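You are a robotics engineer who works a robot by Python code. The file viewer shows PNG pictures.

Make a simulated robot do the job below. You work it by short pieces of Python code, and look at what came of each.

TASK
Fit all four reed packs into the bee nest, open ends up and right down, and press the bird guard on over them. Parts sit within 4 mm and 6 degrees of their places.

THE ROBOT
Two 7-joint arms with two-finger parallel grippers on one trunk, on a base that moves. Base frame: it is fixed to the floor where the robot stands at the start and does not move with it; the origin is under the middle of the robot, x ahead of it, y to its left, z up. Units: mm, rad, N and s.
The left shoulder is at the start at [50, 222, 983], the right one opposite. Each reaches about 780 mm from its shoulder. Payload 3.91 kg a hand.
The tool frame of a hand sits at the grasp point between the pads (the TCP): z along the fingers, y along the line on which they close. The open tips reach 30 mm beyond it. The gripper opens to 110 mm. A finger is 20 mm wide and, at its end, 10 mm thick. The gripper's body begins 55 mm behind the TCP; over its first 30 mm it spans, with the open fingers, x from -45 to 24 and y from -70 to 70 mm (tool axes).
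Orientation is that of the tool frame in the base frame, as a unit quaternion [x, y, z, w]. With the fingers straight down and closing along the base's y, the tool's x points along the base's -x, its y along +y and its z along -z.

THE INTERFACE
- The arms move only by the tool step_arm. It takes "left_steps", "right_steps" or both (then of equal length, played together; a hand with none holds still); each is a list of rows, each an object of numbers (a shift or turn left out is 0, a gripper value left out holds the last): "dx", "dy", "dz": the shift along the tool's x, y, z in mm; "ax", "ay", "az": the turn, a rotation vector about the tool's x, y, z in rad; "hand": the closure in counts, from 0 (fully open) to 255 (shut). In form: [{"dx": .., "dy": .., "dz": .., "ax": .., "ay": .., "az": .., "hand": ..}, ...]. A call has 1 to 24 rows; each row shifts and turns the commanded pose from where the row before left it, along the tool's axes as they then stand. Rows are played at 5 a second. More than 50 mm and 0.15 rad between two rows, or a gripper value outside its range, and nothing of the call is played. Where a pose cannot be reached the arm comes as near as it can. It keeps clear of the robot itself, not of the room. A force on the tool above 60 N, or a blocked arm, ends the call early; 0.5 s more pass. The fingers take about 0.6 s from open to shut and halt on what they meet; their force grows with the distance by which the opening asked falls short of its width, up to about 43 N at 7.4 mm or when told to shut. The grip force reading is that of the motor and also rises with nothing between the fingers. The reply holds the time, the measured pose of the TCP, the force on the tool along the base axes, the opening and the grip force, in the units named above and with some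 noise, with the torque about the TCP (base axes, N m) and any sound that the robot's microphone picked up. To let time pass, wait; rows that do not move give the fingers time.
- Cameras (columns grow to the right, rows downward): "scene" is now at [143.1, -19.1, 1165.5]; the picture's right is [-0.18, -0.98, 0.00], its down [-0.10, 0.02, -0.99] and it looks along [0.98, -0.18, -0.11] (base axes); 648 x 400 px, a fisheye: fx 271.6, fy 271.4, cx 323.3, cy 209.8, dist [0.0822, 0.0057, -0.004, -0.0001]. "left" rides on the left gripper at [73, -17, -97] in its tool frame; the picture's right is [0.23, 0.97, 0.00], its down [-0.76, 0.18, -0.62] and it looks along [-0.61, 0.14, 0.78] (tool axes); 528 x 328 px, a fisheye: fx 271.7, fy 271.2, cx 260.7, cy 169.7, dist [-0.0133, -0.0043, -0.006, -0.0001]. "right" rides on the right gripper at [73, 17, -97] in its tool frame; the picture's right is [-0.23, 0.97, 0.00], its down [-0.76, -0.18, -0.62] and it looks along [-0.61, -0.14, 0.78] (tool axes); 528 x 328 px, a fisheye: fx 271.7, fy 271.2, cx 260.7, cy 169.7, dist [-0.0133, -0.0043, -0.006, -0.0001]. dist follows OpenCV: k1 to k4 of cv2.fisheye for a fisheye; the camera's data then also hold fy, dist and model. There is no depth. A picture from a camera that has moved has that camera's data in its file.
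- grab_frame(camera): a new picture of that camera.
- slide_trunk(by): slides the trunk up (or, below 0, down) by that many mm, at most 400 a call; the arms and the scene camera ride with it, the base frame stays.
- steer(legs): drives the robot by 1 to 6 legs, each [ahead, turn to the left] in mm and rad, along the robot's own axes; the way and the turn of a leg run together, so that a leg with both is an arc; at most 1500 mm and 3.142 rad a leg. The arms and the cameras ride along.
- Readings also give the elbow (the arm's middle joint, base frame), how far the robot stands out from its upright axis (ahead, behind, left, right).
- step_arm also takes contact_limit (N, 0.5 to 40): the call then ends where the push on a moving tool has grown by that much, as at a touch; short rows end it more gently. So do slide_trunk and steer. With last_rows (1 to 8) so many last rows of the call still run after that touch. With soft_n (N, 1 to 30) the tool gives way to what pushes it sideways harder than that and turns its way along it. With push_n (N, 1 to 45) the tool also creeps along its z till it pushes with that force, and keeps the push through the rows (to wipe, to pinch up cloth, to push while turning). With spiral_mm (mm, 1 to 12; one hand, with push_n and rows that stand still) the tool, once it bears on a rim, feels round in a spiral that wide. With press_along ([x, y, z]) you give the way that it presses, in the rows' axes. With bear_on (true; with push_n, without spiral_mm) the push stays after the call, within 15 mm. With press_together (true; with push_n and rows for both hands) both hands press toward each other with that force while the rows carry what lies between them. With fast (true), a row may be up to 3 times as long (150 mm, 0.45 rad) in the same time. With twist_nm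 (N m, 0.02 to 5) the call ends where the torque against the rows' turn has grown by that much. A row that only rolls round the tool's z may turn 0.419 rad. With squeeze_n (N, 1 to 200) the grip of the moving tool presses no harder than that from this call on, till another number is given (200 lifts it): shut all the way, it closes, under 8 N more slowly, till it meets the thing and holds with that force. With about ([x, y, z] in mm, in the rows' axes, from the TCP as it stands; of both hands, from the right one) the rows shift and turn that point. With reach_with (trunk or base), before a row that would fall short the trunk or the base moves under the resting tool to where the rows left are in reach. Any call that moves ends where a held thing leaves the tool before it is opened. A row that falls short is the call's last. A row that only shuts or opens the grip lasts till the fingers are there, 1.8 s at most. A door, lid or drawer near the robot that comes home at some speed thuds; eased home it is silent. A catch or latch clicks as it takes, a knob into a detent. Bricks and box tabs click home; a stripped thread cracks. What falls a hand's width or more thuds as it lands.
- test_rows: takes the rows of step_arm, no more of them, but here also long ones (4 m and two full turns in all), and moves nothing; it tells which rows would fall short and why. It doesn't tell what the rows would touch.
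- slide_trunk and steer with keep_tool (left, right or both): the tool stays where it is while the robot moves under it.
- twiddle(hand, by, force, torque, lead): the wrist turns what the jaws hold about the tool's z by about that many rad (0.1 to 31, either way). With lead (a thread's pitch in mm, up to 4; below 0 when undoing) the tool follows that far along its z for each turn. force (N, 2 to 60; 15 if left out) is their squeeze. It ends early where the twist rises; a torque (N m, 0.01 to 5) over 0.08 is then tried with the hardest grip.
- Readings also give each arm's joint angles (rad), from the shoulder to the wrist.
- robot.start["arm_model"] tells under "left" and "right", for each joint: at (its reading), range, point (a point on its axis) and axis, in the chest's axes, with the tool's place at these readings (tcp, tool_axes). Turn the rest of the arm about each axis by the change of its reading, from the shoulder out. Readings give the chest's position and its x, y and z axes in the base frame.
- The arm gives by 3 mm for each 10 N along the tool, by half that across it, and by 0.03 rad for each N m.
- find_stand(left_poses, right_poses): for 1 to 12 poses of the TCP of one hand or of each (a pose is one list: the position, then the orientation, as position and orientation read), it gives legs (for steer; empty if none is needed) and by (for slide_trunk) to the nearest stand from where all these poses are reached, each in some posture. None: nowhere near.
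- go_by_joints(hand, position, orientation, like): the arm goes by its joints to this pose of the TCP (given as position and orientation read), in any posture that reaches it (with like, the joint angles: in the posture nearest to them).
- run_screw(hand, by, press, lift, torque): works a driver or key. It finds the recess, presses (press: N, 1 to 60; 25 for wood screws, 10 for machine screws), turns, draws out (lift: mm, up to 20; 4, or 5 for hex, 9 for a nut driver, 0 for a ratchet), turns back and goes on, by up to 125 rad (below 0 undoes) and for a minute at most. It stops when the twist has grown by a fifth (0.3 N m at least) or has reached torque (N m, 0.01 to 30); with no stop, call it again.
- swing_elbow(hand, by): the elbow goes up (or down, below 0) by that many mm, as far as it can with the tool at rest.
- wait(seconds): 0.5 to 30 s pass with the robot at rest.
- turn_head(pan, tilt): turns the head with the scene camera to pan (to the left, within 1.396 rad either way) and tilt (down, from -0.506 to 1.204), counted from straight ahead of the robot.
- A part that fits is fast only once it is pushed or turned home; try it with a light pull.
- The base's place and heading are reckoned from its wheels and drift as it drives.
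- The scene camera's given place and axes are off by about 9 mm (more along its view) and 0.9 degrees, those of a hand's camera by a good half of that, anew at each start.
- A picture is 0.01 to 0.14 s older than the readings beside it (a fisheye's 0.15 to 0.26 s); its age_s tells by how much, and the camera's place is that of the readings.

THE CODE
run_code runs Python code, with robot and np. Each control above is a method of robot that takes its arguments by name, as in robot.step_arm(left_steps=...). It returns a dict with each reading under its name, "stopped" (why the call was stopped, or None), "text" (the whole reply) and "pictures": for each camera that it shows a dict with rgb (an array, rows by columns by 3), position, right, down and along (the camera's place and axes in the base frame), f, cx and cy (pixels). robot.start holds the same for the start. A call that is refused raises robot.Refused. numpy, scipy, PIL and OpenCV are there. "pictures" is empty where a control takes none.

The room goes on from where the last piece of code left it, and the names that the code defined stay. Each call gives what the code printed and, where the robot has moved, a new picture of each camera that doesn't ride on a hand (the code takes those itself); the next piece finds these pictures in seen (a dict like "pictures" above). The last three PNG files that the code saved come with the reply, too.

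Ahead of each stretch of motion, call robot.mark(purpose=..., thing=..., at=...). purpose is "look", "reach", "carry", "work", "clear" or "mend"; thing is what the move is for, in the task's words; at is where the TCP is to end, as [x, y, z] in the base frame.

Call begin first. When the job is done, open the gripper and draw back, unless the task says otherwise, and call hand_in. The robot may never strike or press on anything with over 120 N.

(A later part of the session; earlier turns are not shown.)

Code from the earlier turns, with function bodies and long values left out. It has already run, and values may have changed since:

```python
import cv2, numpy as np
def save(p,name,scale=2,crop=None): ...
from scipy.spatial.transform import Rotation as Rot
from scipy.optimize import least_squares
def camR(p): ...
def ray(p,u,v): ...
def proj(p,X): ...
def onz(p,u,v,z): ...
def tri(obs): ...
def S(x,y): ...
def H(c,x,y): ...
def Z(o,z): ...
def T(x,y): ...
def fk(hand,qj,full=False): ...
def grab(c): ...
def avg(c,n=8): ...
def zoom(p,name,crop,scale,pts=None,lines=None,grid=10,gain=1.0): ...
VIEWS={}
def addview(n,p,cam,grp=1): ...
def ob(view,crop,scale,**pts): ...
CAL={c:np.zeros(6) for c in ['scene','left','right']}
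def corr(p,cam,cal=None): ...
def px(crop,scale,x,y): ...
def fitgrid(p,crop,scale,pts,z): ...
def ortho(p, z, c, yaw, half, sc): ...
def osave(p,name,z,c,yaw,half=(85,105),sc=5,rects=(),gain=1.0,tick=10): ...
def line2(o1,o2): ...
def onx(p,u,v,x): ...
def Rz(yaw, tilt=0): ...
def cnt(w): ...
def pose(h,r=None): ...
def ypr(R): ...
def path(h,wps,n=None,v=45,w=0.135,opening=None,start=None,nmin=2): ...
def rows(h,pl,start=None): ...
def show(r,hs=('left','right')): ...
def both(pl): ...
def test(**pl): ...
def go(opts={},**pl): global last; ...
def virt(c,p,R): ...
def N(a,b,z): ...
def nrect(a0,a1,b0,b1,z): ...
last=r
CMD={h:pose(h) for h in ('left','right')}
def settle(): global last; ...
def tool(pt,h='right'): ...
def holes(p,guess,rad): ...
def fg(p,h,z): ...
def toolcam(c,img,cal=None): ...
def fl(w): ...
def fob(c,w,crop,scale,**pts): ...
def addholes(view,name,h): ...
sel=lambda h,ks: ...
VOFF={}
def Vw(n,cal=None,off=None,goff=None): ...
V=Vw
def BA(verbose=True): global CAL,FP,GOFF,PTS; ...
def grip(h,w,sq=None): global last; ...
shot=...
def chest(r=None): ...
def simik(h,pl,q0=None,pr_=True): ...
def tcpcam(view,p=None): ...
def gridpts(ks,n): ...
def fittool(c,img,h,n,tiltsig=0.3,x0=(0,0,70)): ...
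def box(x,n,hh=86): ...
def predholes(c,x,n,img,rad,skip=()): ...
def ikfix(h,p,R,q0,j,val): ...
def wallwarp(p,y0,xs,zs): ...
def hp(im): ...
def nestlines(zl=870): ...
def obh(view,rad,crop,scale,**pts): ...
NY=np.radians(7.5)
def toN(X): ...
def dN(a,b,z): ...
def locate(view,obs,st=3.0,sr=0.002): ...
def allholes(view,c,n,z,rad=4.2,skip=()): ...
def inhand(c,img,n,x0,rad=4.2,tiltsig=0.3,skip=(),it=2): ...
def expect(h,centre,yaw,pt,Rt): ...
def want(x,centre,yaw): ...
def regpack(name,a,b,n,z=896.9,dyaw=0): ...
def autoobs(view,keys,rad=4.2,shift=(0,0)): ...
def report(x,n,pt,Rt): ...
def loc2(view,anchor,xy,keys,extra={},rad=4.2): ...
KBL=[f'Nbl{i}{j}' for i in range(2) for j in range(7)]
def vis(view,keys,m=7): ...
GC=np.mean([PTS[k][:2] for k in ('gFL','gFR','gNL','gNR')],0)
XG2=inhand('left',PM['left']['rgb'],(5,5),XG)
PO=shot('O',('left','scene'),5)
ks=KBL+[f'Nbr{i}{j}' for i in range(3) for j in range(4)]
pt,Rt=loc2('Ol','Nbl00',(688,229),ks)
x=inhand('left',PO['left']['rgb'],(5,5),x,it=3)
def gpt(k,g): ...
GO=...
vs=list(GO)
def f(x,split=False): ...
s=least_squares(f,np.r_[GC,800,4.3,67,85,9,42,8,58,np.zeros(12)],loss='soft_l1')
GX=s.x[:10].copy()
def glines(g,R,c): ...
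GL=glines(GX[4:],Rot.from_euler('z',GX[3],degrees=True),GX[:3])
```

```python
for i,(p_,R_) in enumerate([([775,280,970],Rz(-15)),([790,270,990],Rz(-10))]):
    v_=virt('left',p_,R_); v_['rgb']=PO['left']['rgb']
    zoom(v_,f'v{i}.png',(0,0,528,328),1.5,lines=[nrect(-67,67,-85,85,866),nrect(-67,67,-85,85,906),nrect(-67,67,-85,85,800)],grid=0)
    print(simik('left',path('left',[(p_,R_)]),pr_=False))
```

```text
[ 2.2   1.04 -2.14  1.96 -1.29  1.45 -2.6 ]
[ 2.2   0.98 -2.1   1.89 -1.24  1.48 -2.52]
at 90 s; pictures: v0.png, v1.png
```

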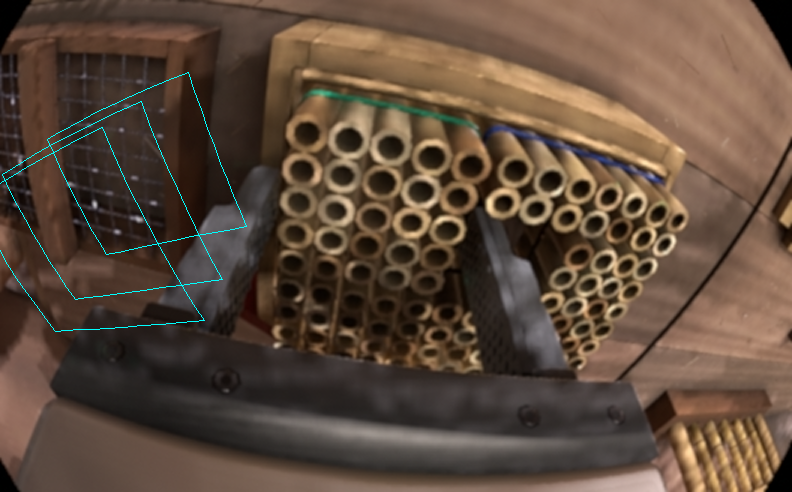

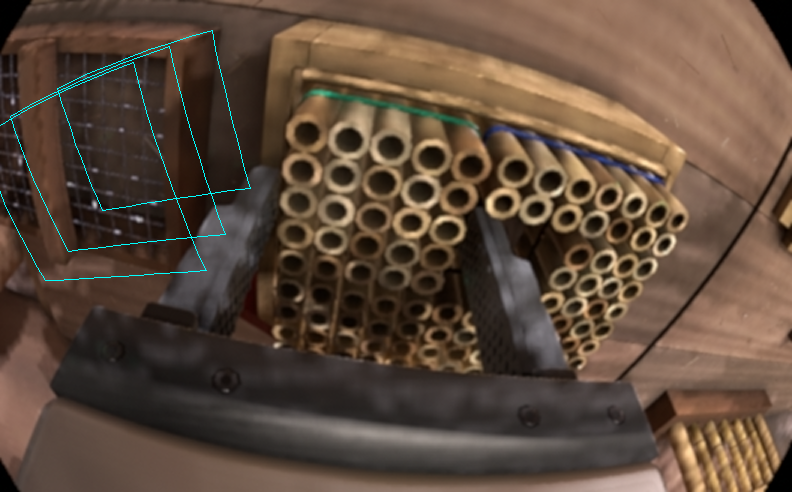

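```python
pt,Rt=tcpcam('Kr'); print(pt,ypr(Rt),CMD['right'][0])
Rg=Rz(GX[3])*Rt.inv()*CMD['right'][1]; Gg=np.r_[GX[:2],873.0]+(CMD['right'][0]-pt)
pr=path('right',[(Gg+[0,0,40],Rg),(Gg,Rg)],v=14)
pc,Rc=CMD['left']; WL=np.array([795,275,985.])
pl=path('left',[(pc+[0,0,45],Rc),([803,130,980],Rz(0)),(WL,Rz(-11))],v=40)
n=max(len(pl),len(pr)); pr=[(*CMD['right'],None)]*(n-len(pr))+pr
test(right=pr,left=pl)
robot.mark(purpose='reach',thing='bird guard',at=Gg.round(1).tolist())
go(right=pr,left=pl); show(settle()); print(last['right_mean force'])
PP=shot('P')
save(PP['right'],'r.png',2); zoom(V('Pl'),'l.png',(0,0,240,220),4.5,gain=1.2,grid=20); zoom(V('Ps'),'s.png',(220,150,480,310),4,gain=1.1,grid=20)
```

```text
[ 848.45 -163.01  959.17] (4.4, array([-0.2,  0. ])) [ 846.47 -161.96  960.  ]
every row is in reach
right [ 848.  -143.8  874.8] (4.24, array([-0.22, -0.12])) err [0.78 2.05 0.97] [-0.12  0.42  0.14] F [-0.9, 0.3, -0.1] T [0.05, -0.02, 0.0] open 46.4 0.2 elbow [685.2, -353.7, 1174.7] q [ 1.9   0.53 -2.16  1.64 -1.29  1.15 -2.24]
left [793.8 276.1 987.7] (-11.14, array([0.01, 0.11])) err [-1.2  1.1  2.7] [ 0.11 -0.01 -0.14] F [0.1, 0.7, -0.1] T [0.0, -0.03, 0.01] open 69.3 0.1 elbow [578.2, 464.2, 1192.3] q [ 2.15  0.99 -2.04  1.87 -1.28  1.51 -2.55]
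t 92.7 stopped None chest [377.0, 2.5, 1099.4] out [518.0, 293.0, 533.0, 431.0] {}
left [793.8 275.9 987.7] (-11.02, array([0.02, 0.23])) err [-1.2  0.9  2.7] [ 0.23 -0.02 -0.02] F [0.3, 0.1, 0.4] T [-0.03, -0.02, -0.01] open 69.3 0.0 elbow [578.2, 464.2, 1192.3] q [ 2.15  0.99 -2.04  1.87 -1.28  1.51 -2.55]
right [ 847.7 -143.6  875. ] (4.36, array([-0.22, -0.12])) err [0.48 2.25 1.17] [-0.12  0.42  0.26] F [0.2, 0.2, -0.6] T [0.01, -0.04, 0.04] open 46.4 0.0 elbow [683.2, -352.4, 1173.3] q [ 1.9   0.53 -2.16  1.65 -1.29  1.15 -2.24]
t 93.2 stopped None chest [377.0, 2.6, 1099.4] out [517.0, 293.0, 532.0, 431.0] {}
[-0.21, -0.5, 0.23]
at 93 s; pictures: scene, r.png, l.png, s.png
```

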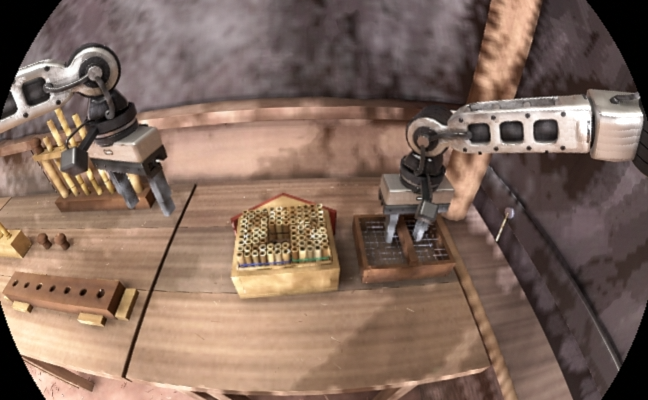

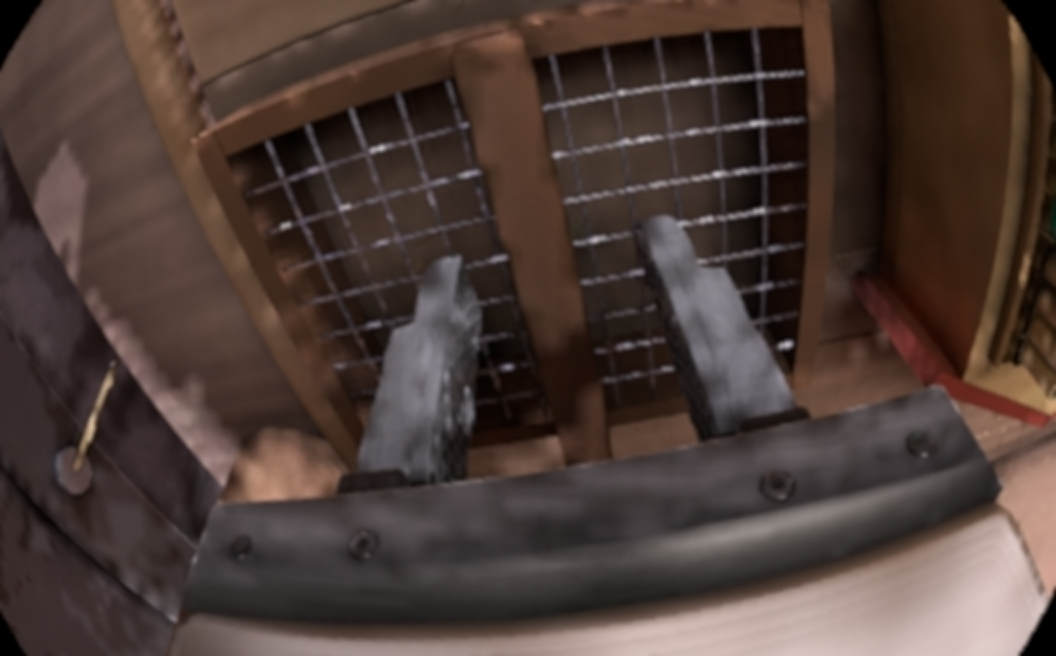

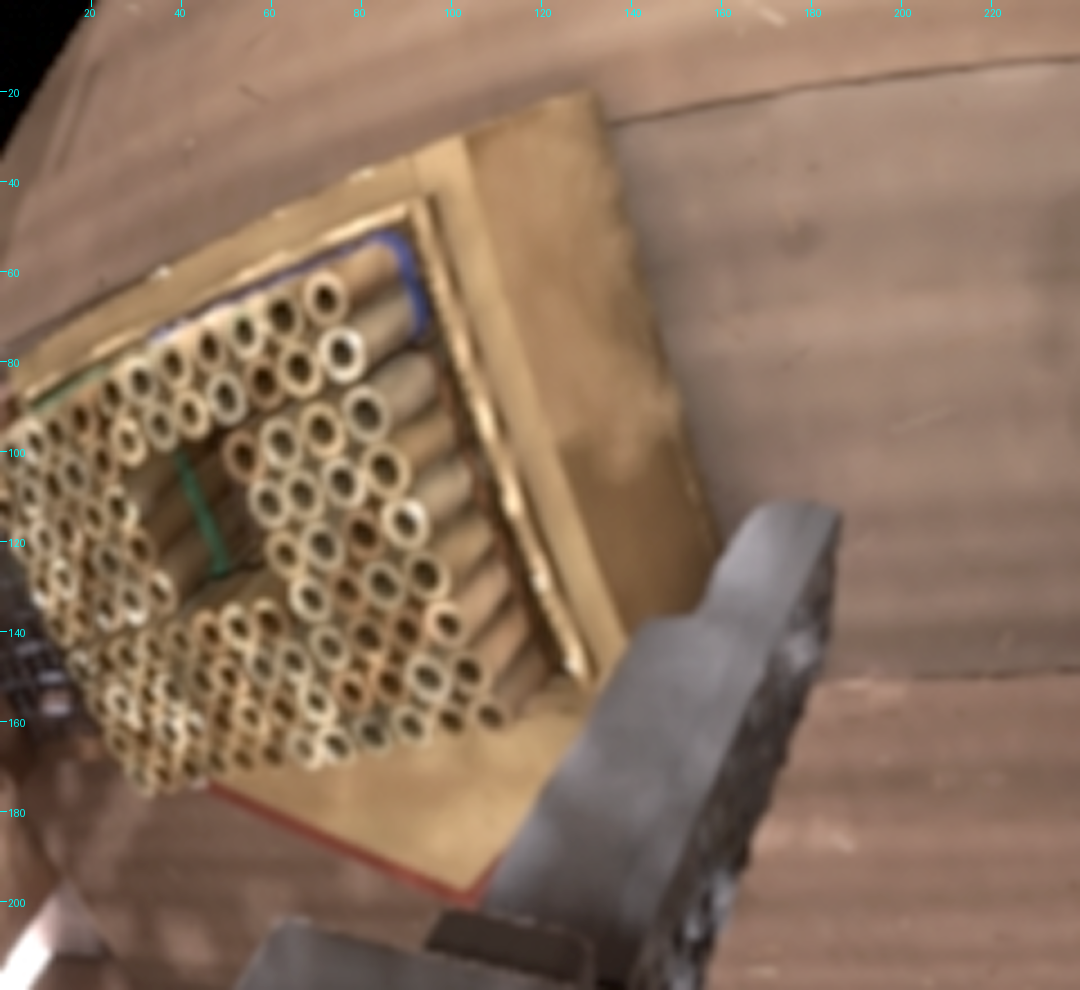

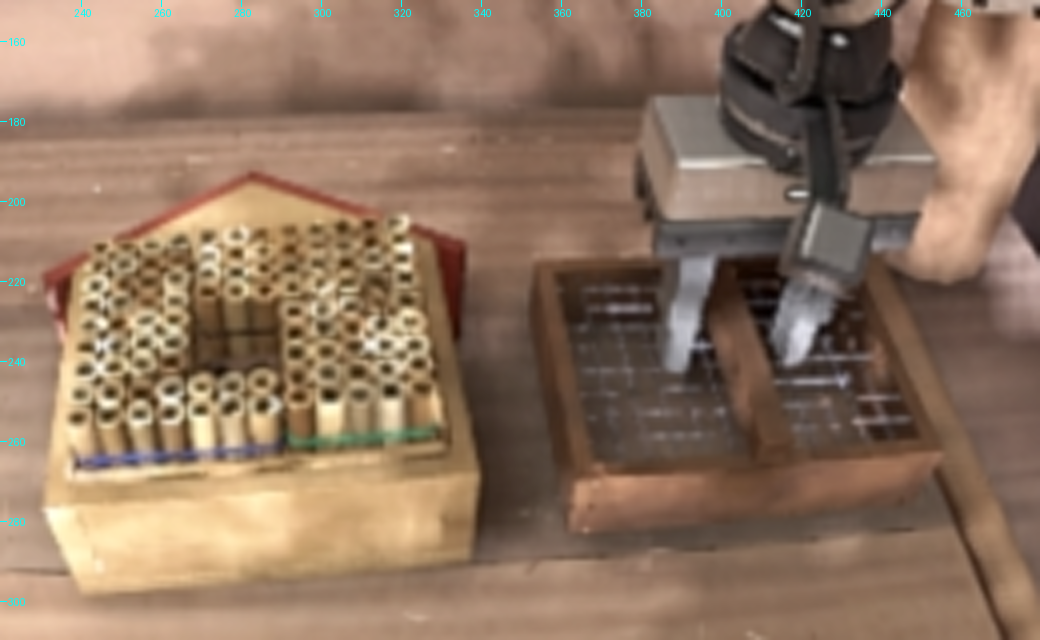

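```python
GG=GX[4:]
def gl_tool(x):
    R=Rot.from_rotvec(x[3:])*Rot.from_quat([0,1,0,0]); return R,x[:3]
def edgefit(tc,x,edges,tiltsig=0.3,search=3,n=14,its=3):
    """refine the guard's pose in the tool frame on picture edges"""
    g=cv2.GaussianBlur(np.log(tc['rgb'].astype(np.float32)+12),(0,0),0.7); x=np.array(x,float); x0=x.copy()
    for it in range(its):
        R,c=gl_tool(x); P3_=[];U=[];Nn=[]
        for a,b,t0,t1 in edges:
            A_,B_=gpt(a,GG),gpt(b,GG)
            for t in np.linspace(t0,t1,n):
                X=A_+(B_-A_)*t; u=proj(tc,R.apply(X)+c); u2=proj(tc,R.apply(X+(B_-A_)*.01)+c); d=(u2-u)/np.linalg.norm(u2-u); nr=np.array([-d[1],d[0]])
                if not(4<u[0]<523 and 4<u[1]<240): continue
                ss=np.arange(-search-.5,search+.51,.25); pr_=np.mean([cv2.remap(g,*(((u+d*w)[None]+ss[:,None]*nr).T[:,None,:].astype(np.float32)),cv2.INTER_CUBIC)[0] for w in (-2,-1,0,1,2)],0)
                gr=np.linalg.norm(pr_[4:]-pr_[:-4],axis=1); i=gr.argmax()
                if gr[i]<0.06 or i in(0,len(gr)-1): continue
                P3_.append(X);U.append(u+nr*ss[2+i]);Nn.append(nr)
        P3_,U,Nn=map(np.array,(P3_,U,Nn))
        def f(x):
            R,c=gl_tool(x); return np.r_[((proj(tc,R.apply(P3_)+c)-U)*Nn).sum(1)/.6,np.degrees(x[3:5]-x0[3:5])/tiltsig]
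        s=least_squares(f,x,loss='cauchy',x_scale='jac'); x=s.x
    print('guard foot in tool',x[:3],np.degrees(x[3:]),'n',len(U),'median px',np.median(np.abs(s.fun[:-2]))*.6); return x
tc=toolcam('right',PP['right']['rgb'],CAL)
pts=dict(oNR=(196,142),iNR=(226,156),iNL=(803,26),hNR=(458,47),hNL=(525,34),oFL=(812,388))
def f(x):
    R,c=gl_tool(x); return np.r_[(proj(tc,R.apply([gpt(k,GG) for k in pts])+c)-[px((0,0),2,*u) for u in pts.values()]).ravel(),np.degrees(x[3:5])/.3]
xq=least_squares(f,np.r_[0,0,73,0,0,0.],x_scale='jac').x; print(xq[:3],np.degrees(xq[3:]))
ED=[('iNR','iNL',.03,.36),('iNR','iNL',.62,.97),('iNL','iFL',.05,.8),('oNL','oFL',.1,.8),('oNR','oFR',.03,.8),('iNR','iFR',.03,.3),('hNR','hFR',.1,.7),('hNL','hFL',.1,.7)]
xq=edgefit(tc,xq,ED)
zoom(tc,'r.png',(80,0,440,240),3,gain=1.5,grid=20,lines=glines(GG,*gl_tool(xq)))
```

```text
[-1.95 -1.17 71.79] [ 0.16 -0.22  0.26]
guard foot in tool [-1.51 -2.03 71.41] [ 0.03 -0.05  0.28] n 105 median px 0.2770229489644273
at 93 s; pictures: r.png
```

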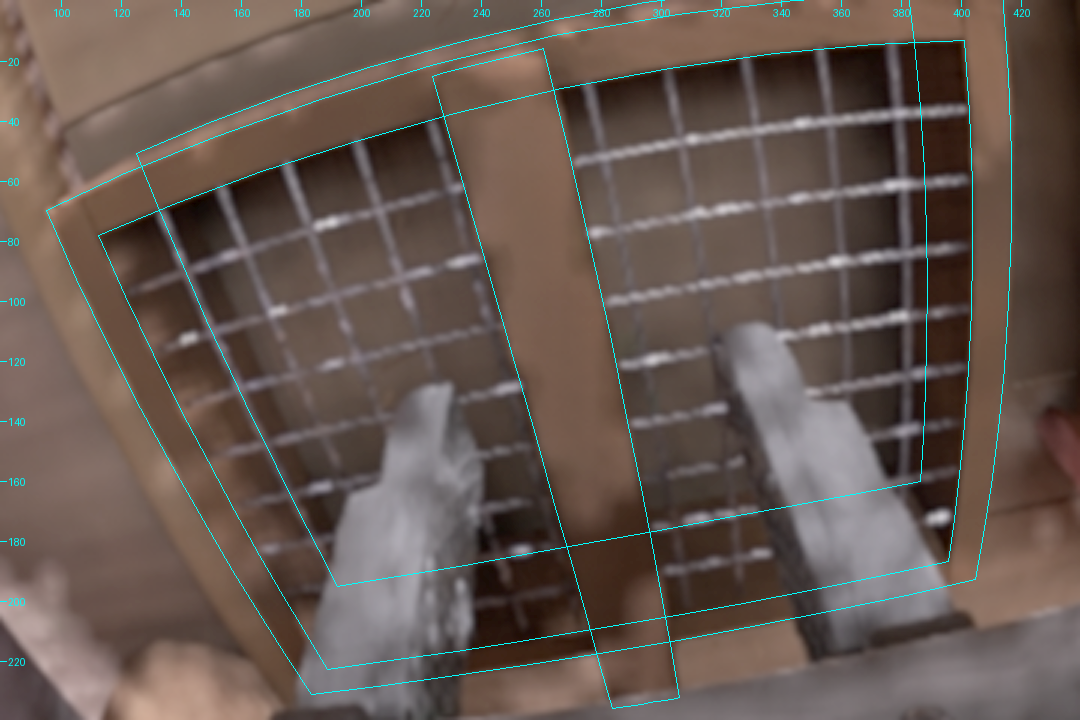

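```python
grip('right',0,40); A=avg('right',4); tc=toolcam('right',A['rgb'],CAL)
x=xq.copy(); x[1]=0; x[5]=0; XQ=edgefit(tc,x,ED)
pc,Rc=CMD['right']
NM=(0.0,0.2)
Tq,Rq=want(XQ,N(*NM,906),7.5); Tq=Tq-[1.5,1.0,0]; print(Tq,ypr(Rq))
pr=path('right',[(pc+[0,0,85],Rc),([842,-100,990],Rz(5)),([822,25,988],Rz(7)),(Tq,Rq)],v=24)
t=robot.test_rows(**both({'right':pr+[(Tq-[0,0,42],Rq,None)]}))['text']; print(t,len(pr))
if 'every row' in t and 13<last['right_opening']<18:
    robot.mark(purpose='carry',thing='bird guard',at=Tq.round(1).tolist())
    go(right=pr); show(settle()); print(last['right_mean force'])
    PQ=shot('Q')
    zoom(V('Qr'),'r.png',(0,0,528,328),2,gain=1.3,grid=0,pts=[PTS[k] for k in PTS if k[0] in 'N']); zoom(V('Ql'),'l.png',(0,0,240,240),4.2,gain=1.2,grid=20); zoom(V('Qs'),'s.png',(200,150,370,310),6,gain=1.1,grid=20)
```

```text
right [ 847.8 -143.8  875.3] (4.36, array([-0.22, -0.12])) err [0.58 2.05 1.47] [-0.12  0.42  0.26] F [-0.4, -0.1, 0.4] T [-0.01, 0.05, -0.02] open 15.3 43.4 elbow [683.2, -352.4, 1173.3] q [ 1.9   0.53 -2.16  1.64 -1.29  1.16 -2.24]
t 94.0 stopped None chest [377.0, 2.5, 1099.4] out [518.0, 293.0, 532.0, 431.0] {}
guard foot in tool [-1.42  0.12 71.79] [ 0.01 -0.06  0.26] n 109 median px 0.24346372926129295
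[813.94  69.04 977.79] (7.76, array([-0.06,  0.  ]))
every row is in reach 16
right [815.8  69.1 977.9] (7.57, array([-0.24,  0.21])) err [1.86 0.06 0.11] [ 0.21  0.18 -0.19] F [-0.4, 1.1, -0.8] T [-0.03, 0.01, -0.01] open 15.3 43.1 elbow [698.2, -191.1, 1217.0] q [ 2.02 -0.03 -1.94  1.31 -1.02  1.35 -2.07]
t 97.6 stopped None chest [377.1, 2.5, 1098.1] out [487.0, 293.0, 532.0, 293.0] {}
left [795.1 277.  987.5] (-11.02, array([0.02, 0.23])) err [0.1 2.  2.5] [ 0.23 -0.02 -0.02] F [-0.3, -0.4, -1.1] T [-0.02, -0.04, 0.01] open 69.3 0.0 elbow [576.9, 462.4, 1189.7] q [ 2.17  0.99 -2.07  1.86 -1.26  1.5  -2.56]
right [815.5  69.4 978.1] (7.57, array([-0.24,  0.21])) err [1.56 0.36 0.31] [ 0.21  0.18 -0.19] F [1.0, 1.2, -1.4] T [0.0, 0.0, 0.01] open 15.3 42.8 elbow [698.2, -191.1, 1217.0] q [ 2.02 -0.03 -1.94  1.31 -1.02  1.36 -2.07]
t 98.1 stopped None chest [377.1, 2.5, 1098.1] out [487.0, 293.0, 532.0, 293.0] {}
[0.22, -0.1, -1.67]
at 98 s; pictures: scene, r.png, l.png, s.png
```

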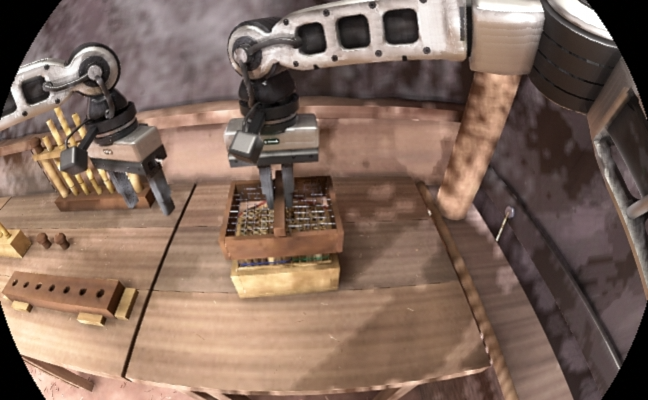

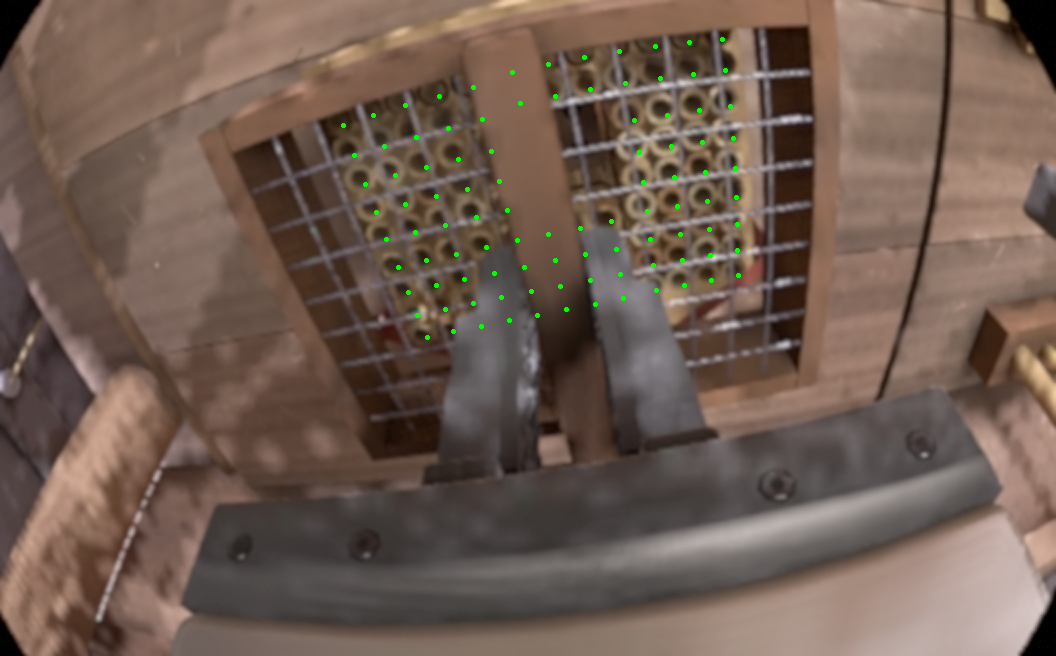

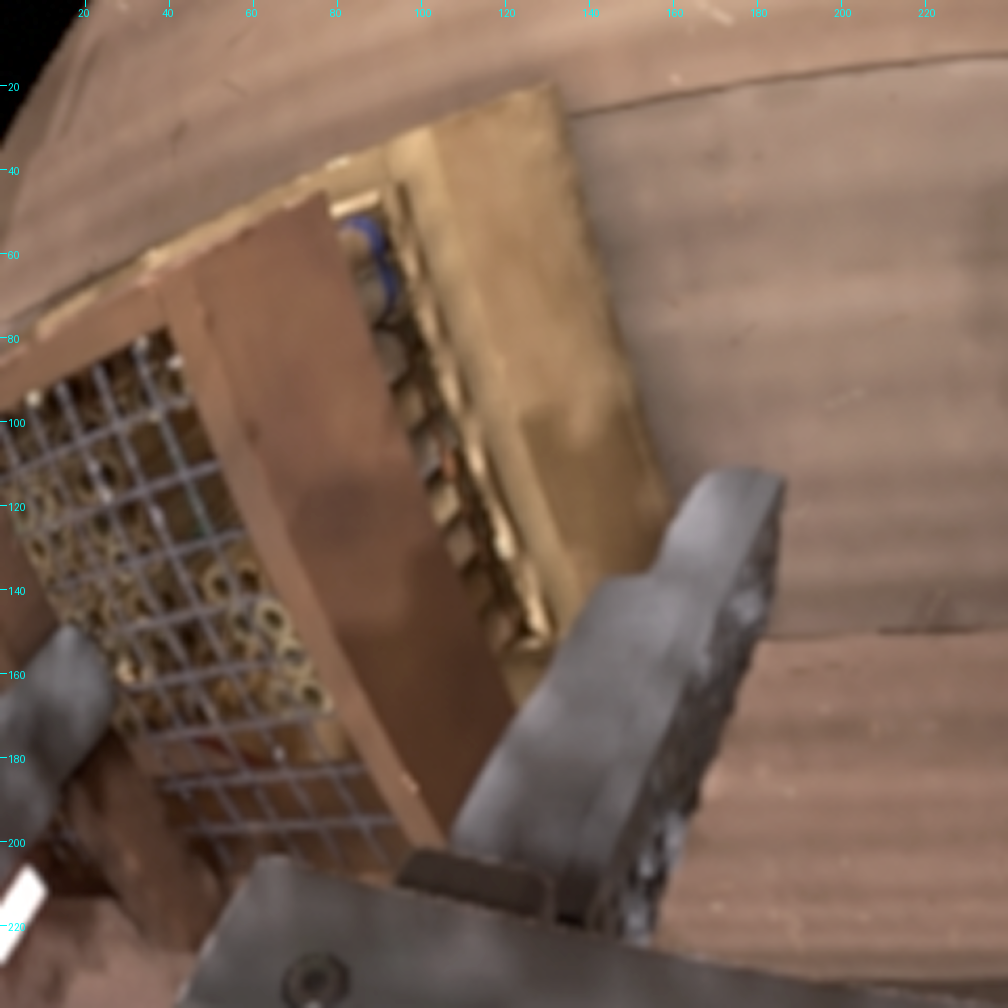

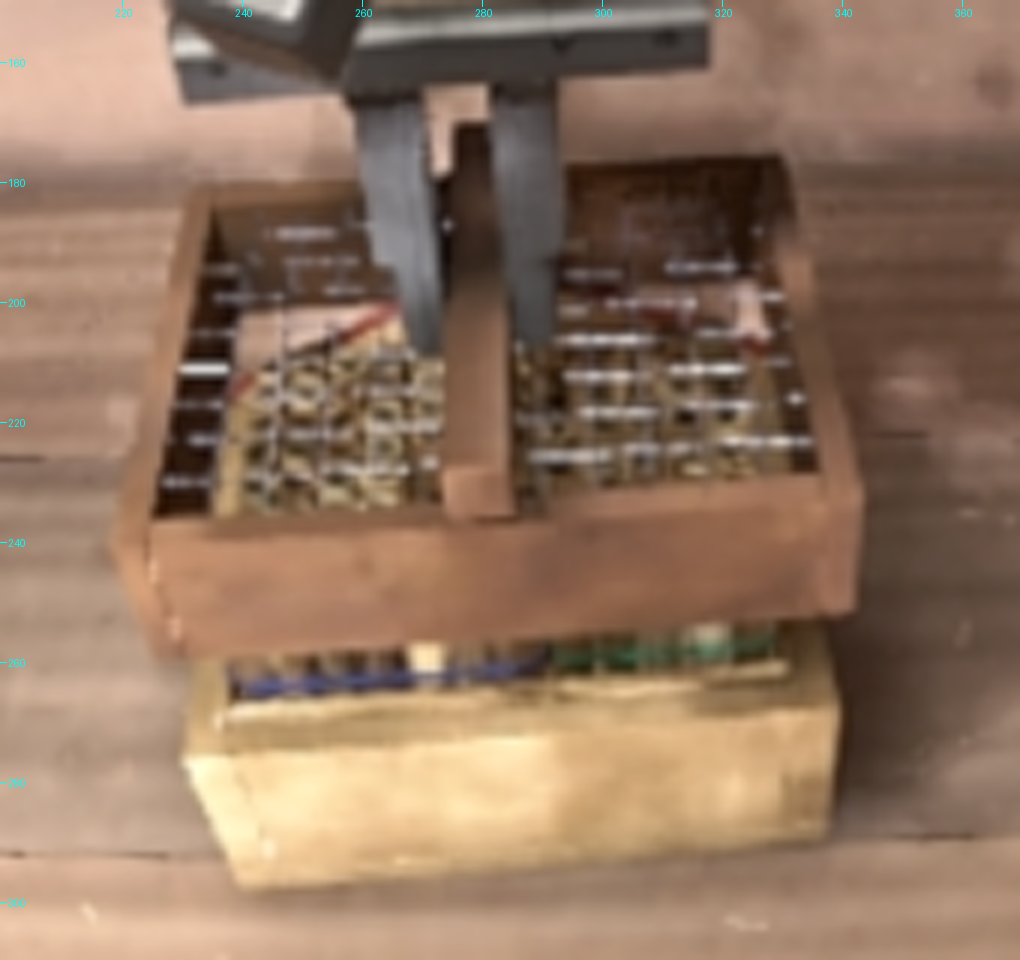

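```python
KALL=[k for k in PTS if k[0]=='N']
def ringfit(view,xg):
    p=VIEWS[view]['p']; im=p['rgb'].astype(np.float32); sig=cv2.GaussianBlur(im[...,0]+im[...,1]-im[...,2],(0,0),.5)
    wire=((im[...,2]>0.86*im[...,0])&(im[...,2]>70)).astype(np.uint8); wire=cv2.dilate(wire,np.ones((3,3),np.uint8))
    tc=toolcam('right',None,CAL); R,c=gl_tool(xg); ok=np.zeros(wire.shape,np.uint8)
    for b0,b1 in ((-75,-17),(13,75)):
        cs=np.array([[-56,b0],[-56,b1],[56,b1],[56,b0],[-56,b0]],float); P_=np.concatenate([a+(b-a)*np.linspace(0,1,12)[:,None] for a,b in zip(cs[:-1],cs[1:])])
        cv2.fillPoly(ok,[proj(tc,R.apply(np.c_[P_,np.full(len(P_),GG[3])])+c).round().astype(np.int32)],1)
    cv2.fillPoly(ok,[np.array([[238,120],[312,108],[335,145],[360,230],[215,240],[222,150]],np.int32)],0)
    w=(ok*(1-wire)).astype(np.float32)
    X=np.array([PTS[k] for k in KALL]); th=np.linspace(0,2*np.pi,16,endpoint=False); circ=np.c_[np.cos(th),np.sin(th),0*th]
    ring=(X[:,None]+4.6*circ).reshape(-1,3); core=np.concatenate([(X[:,None]+r_*circ[::2]).reshape(-1,3) for r_ in (1,2.2)])
    def samp(pv,Q):
        uv=proj(pv,Q).astype(np.float32)[None]; ww=cv2.remap(w,uv[...,0],uv[...,1],cv2.INTER_LINEAR); return (cv2.remap(sig,uv[...,0],uv[...,1],cv2.INTER_CUBIC)*ww).sum()/ww.sum()
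    def cost(o):
        pv=Vw(view,None,np.r_[o[:3],0,0,np.radians(o[3])]); return samp(pv,core)-samp(pv,ring)+0.15*o[2]**2
    from scipy.optimize import minimize
    best=min(((cost([a,b,0,0]),a,b) for a in np.arange(-5,5.1,1) for b in np.arange(-5,5.1,1)))
    s=minimize(cost,[best[1],best[2],0,0],method='Nelder-Mead',options=dict(initial_simplex=np.array([best[1],best[2],0,0])+np.r_[np.zeros((1,4)),np.diag([.7,.7,1.5,.3])],xatol=.02,fatol=.005))
    print('offset',s.x,'score',s.fun); VOFF[view]=np.r_[s.x[:3],0,0,np.radians(s.x[3])]
tc=toolcam('right',PQ['right']['rgb'],CAL); XQ2=edgefit(tc,XQ,ED)
def guardpose(view,x):
    pt,Rt=tcpcam(view); R,c=gl_tool(x); Rw=Rt*R; cw=pt+Rt.apply(c)
    print('guard foot in nest frame',toN(cw),'rot (x,y,z deg)',np.degrees((Rot.from_euler('z',-NY)*Rw).as_rotvec()),'tcp',toN(pt),'reading',toN(pose('right')[0]),'cmd',toN(CMD['right'][0])); return Rw,cw
ringfit('Qr',XQ2); Rw,cw=guardpose('Qr',XQ2)
zoom(V('Qr'),'r.png',(130,0,420,190),3.7,gain=1.3,grid=20,pts=[PTS[k] for k in KALL],lines=[nrect(-66.8,66.8,-84.7,85,866)])
# the left camera, tied to the nest by the picture taken before the guard came
o=autoobs('Pl',['Nbl06','Nbl16','Nbl05','Nbl15','Nbl04','Nbl14']+[f'Nbr{i}{j}' for i in range(5) for j in (2,3)],3.6,np.array(px((0,0),4.5,324,297))-proj(V('Pl'),PTS['Nbl06']))
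o.update(nNLb=px((0,0),4.5,596,92),nNLt=px((0,0),4.5,463,136),apex=px((0,0),4.5,470,908)); locate('Pl',o)
def same(vnew,vold,win):
    a,b=[cv2.cvtColor(VIEWS[v]['p']['rgb'],cv2.COLOR_RGB2GRAY).astype(np.float32)[win[1]:win[3],win[0]:win[2]] for v in (vold,vnew)]
    _,wm=cv2.findTransformECC(a,b,np.eye(2,3,dtype=np.float32),cv2.MOTION_TRANSLATION); print('picture shift',wm[:,2])
    p=dict(V(vold)); p['rgb']=VIEWS[vnew]['p']['rgb']; p['cx']+=wm[0,2]; p['cy']+=wm[1,2]; return p
ql=same('Ql','Pl',(110,10,200,70))
GLw=glines(GG,Rw,cw); NL_=[nrect(-66.8,66.8,-84.7,85,866),nrect(-66.8,66.8,-84.7,85,800)]
zoom(ql,'l.png',(0,0,180,220),5,gain=1.2,grid=20,lines=[GLw[0],GLw[3]]+NL_)
zoom(V('Qs'),'s.png',(200,160,360,310),6.5,gain=1.1,grid=20,lines=[GLw[0],GLw[3]]+NL_)
```

```text
guard foot in tool [-1.26  0.04 71.94] [ 0.37 -0.02  0.25] n 98 median px 0.27145401079578674
offset [ 2.69  2.22  0.29 -0.19] score -60.05192526338758
guard foot in nest frame [  1.9   -1.36 905.86] rot (x,y,z deg) [-0.08  0.21 -0.25] tcp [  0.94  -1.77 977.81] reading [ -1.37  -0.58 978.1 ] cmd [ -2.97  -0.73 977.79]
view offset [-0.48  1.75 -0.04] [-0.04  0.07  0.12] res {'Nbl06': [-0.1, -0.1], 'Nbl16': [0.3, 0.1], 'Nbl05': [0.1, 0.1], 'Nbl15': [0.2, 0.2], 'Nbl04': [-0.1, 0.1], 'Nbl14': [-0.7, 0.3], 'Nbr02': [0.5, -0.2], 'Nbr03': [-0.3, 0.4], 'Nbr12': [0.2, -0.1], 'Nbr13': [0.1, 0.2], 'Nbr22': [0.1, -0.2], 'Nbr23': [0.1, -0.3], 'Nbr32': [0.3, -0.4], 'Nbr33': [0.3, -0.0], 'Nbr42': [-0.2, 0.1], 'Nbr43': [-0.4, -0.4], 'nNLb': [-1.0, -1.1], 'nNLt': [-0.1, 0.1], 'apex': [0.6, 0.5]}
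picture shift [-0.17  0.18]
at 98 s; pictures: r.png, l.png, s.png
```

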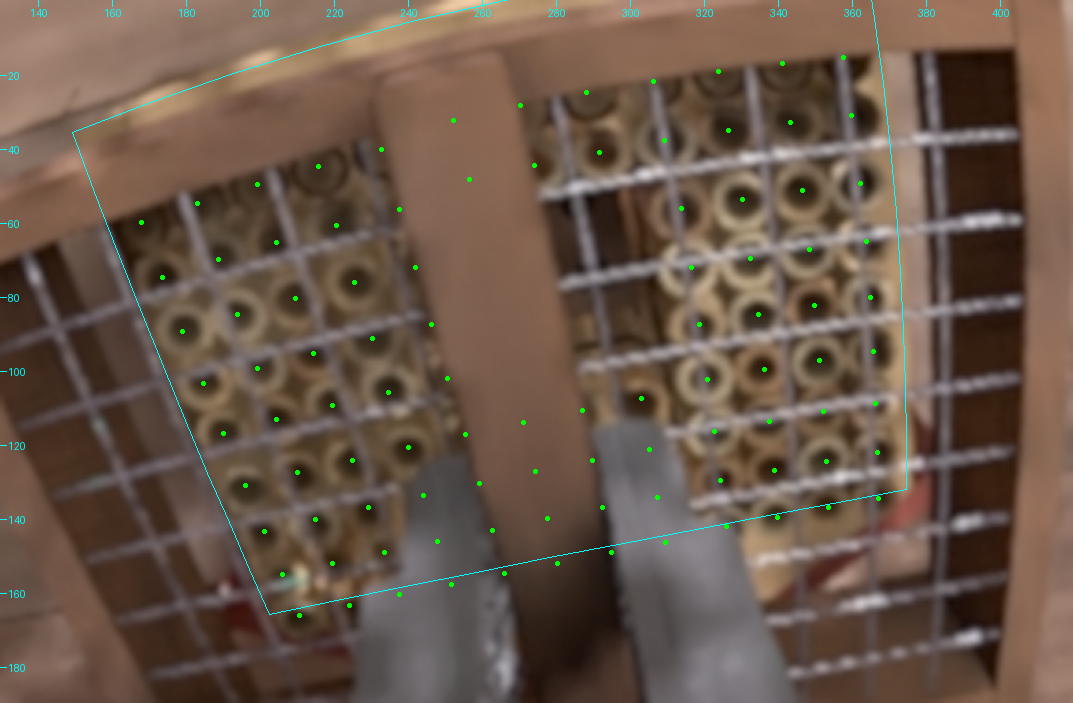

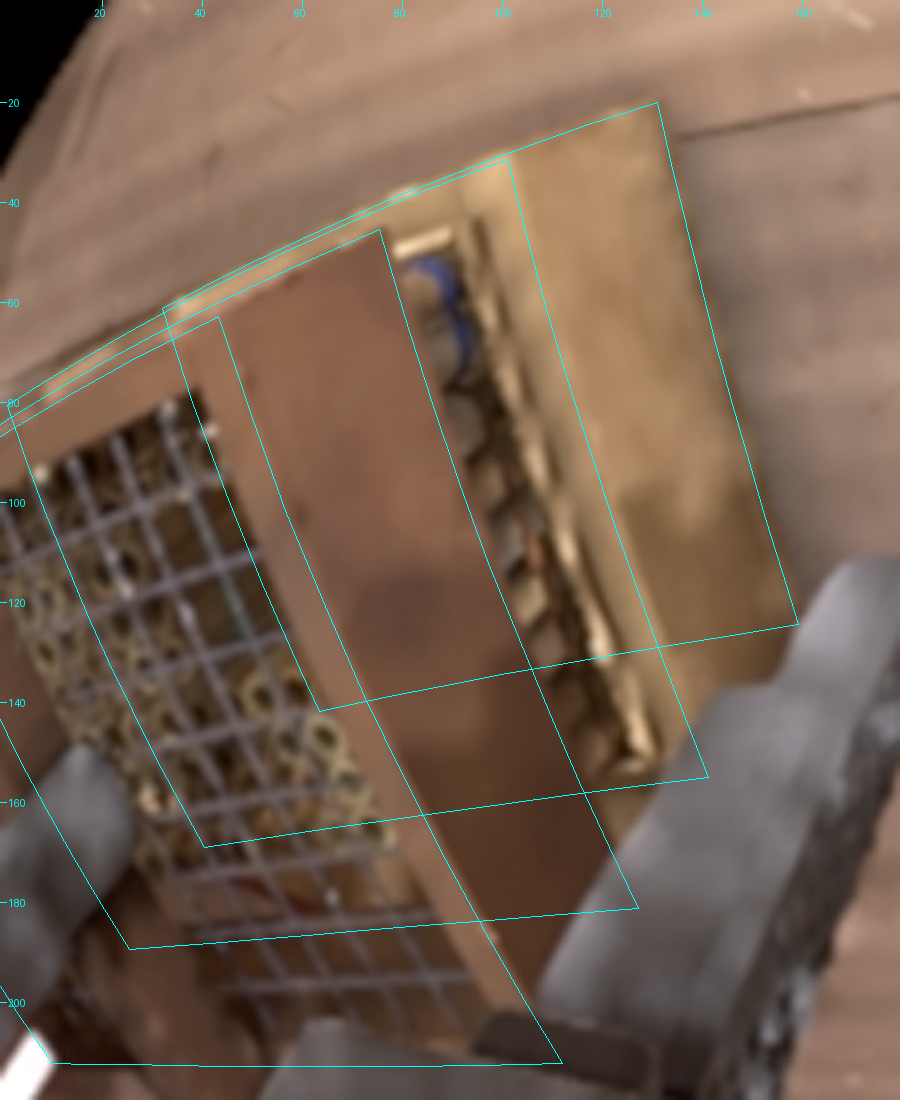

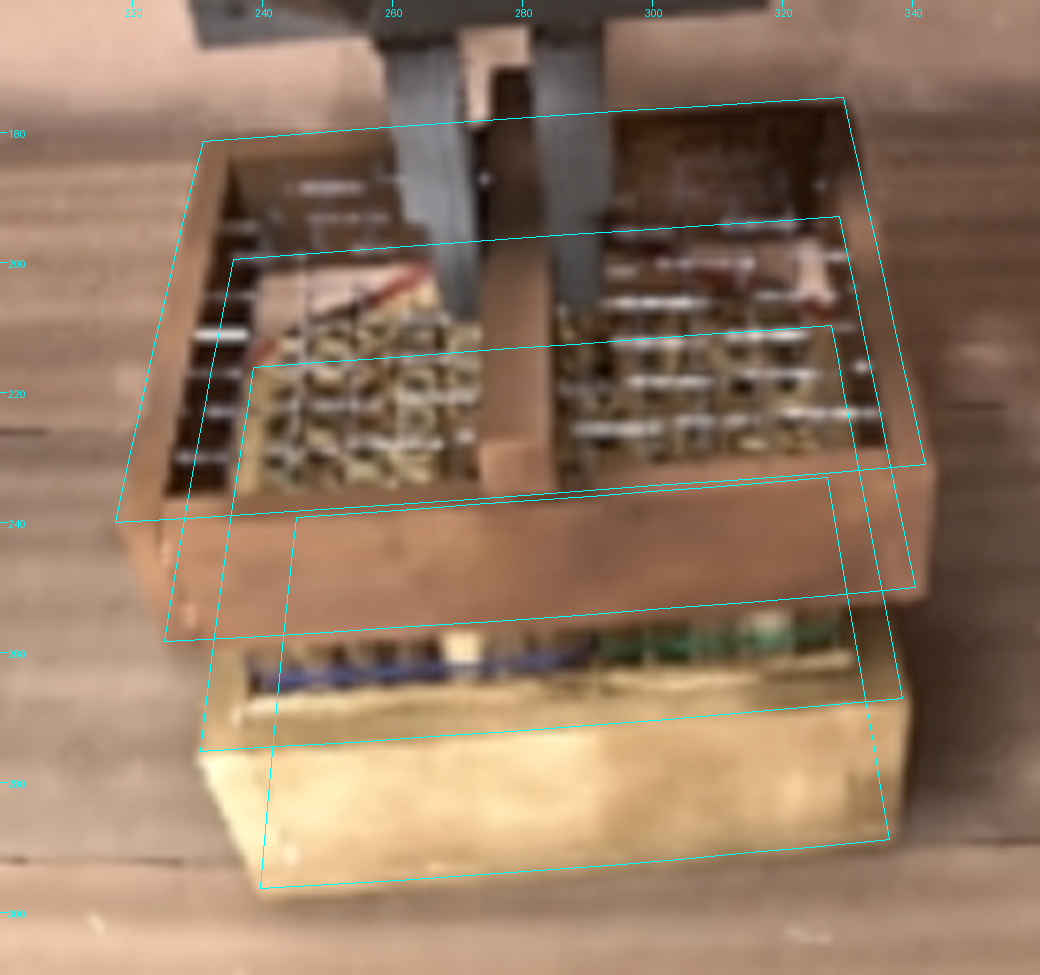

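```python
pc,Rc=CMD['right']; Rn=Rot.from_euler('z',0.25,degrees=True)*Rot.from_rotvec(dN(0.05,-0.15,0)*np.pi/180)*Rc
tgt=pc+dN(-2.0,1.7,-30.5)
robot.mark(purpose='carry',thing='bird guard',at=tgt.round(1).tolist())
pr=path('right',[(pc+dN(-1.7,1.5,-7),Rn),(tgt,Rn)],v=5.5)
go({'contact_limit':5},right=pr); show(settle(),('right',)); print(last['right_mean force'])
PR=shot('R')
tc=toolcam('right',PR['right']['rgb'],CAL); XQ3=edgefit(tc,XQ2,ED)
ringfit('Rr',XQ3); Rw,cw=guardpose('Rr',XQ3); GLw=glines(GG,Rw,cw)
zoom(V('Rr'),'r.png',(110,0,430,190),3.3,gain=1.3,grid=20,pts=[PTS[k] for k in KALL])
rl=same('Rl','Pl',(112,10,200,60))
zoom(rl,'l.png',(0,10,160,180),6,gain=1.2,grid=20,lines=[GLw[3]]+NL_[:1])
zoom(V('Rs'),'s.png',(210,225,350,305),7.5,gain=1.1,grid=20)
```

```text
right [812.1  71.9 948.1] (8.02, array([-0.24,  0.1 ])) err [0.36 1.43 0.81] [0.03 0.32 0.01] F [0.0, 0.3, -1.2] T [0.0, -0.04, 0.01] open 15.3 43.3 elbow [705.8, -188.6, 1208.9] q [ 1.97 -0.04 -1.96  1.33 -1.06  1.3  -2.05]
t 99.9 stopped None chest [377.2, 2.5, 1098.1] out [484.0, 293.0, 532.0, 293.0] {}
right [812.   72.1 948.4] (8.02, array([-0.24,  0.1 ])) err [0.26 1.63 1.11] [0.03 0.32 0.01] F [-0.5, 0.0, -1.7] T [0.03, 0.0, 0.0] open 15.3 42.8 elbow [705.8, -188.6, 1208.9] q [ 1.97 -0.04 -1.96  1.33 -1.06  1.3  -2.05]
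t 100.4 stopped None chest [377.1, 2.5, 1098.1] out [484.0, 293.0, 532.0, 293.0] {}
[0.37, 0.13, -1.61]
guard foot in tool [-1.3   0.08 71.98] [ 0.38 -0.01  0.24] n 107 median px 0.25904536697525876
offset [ 1.13  0.99 -0.58 -0.13] score -60.34499210614849
guard foot in nest frame [ -1.14   2.79 875.91] rot (x,y,z deg) [-0.16  0.2   0.37] tcp [ -2.17   2.43 947.89] reading [ -4.49   2.55 948.4 ] cmd [ -4.97   0.97 947.29]
picture shift [-0.43  0.26]
at 100 s; pictures: scene, r.png, l.png, s.png
```

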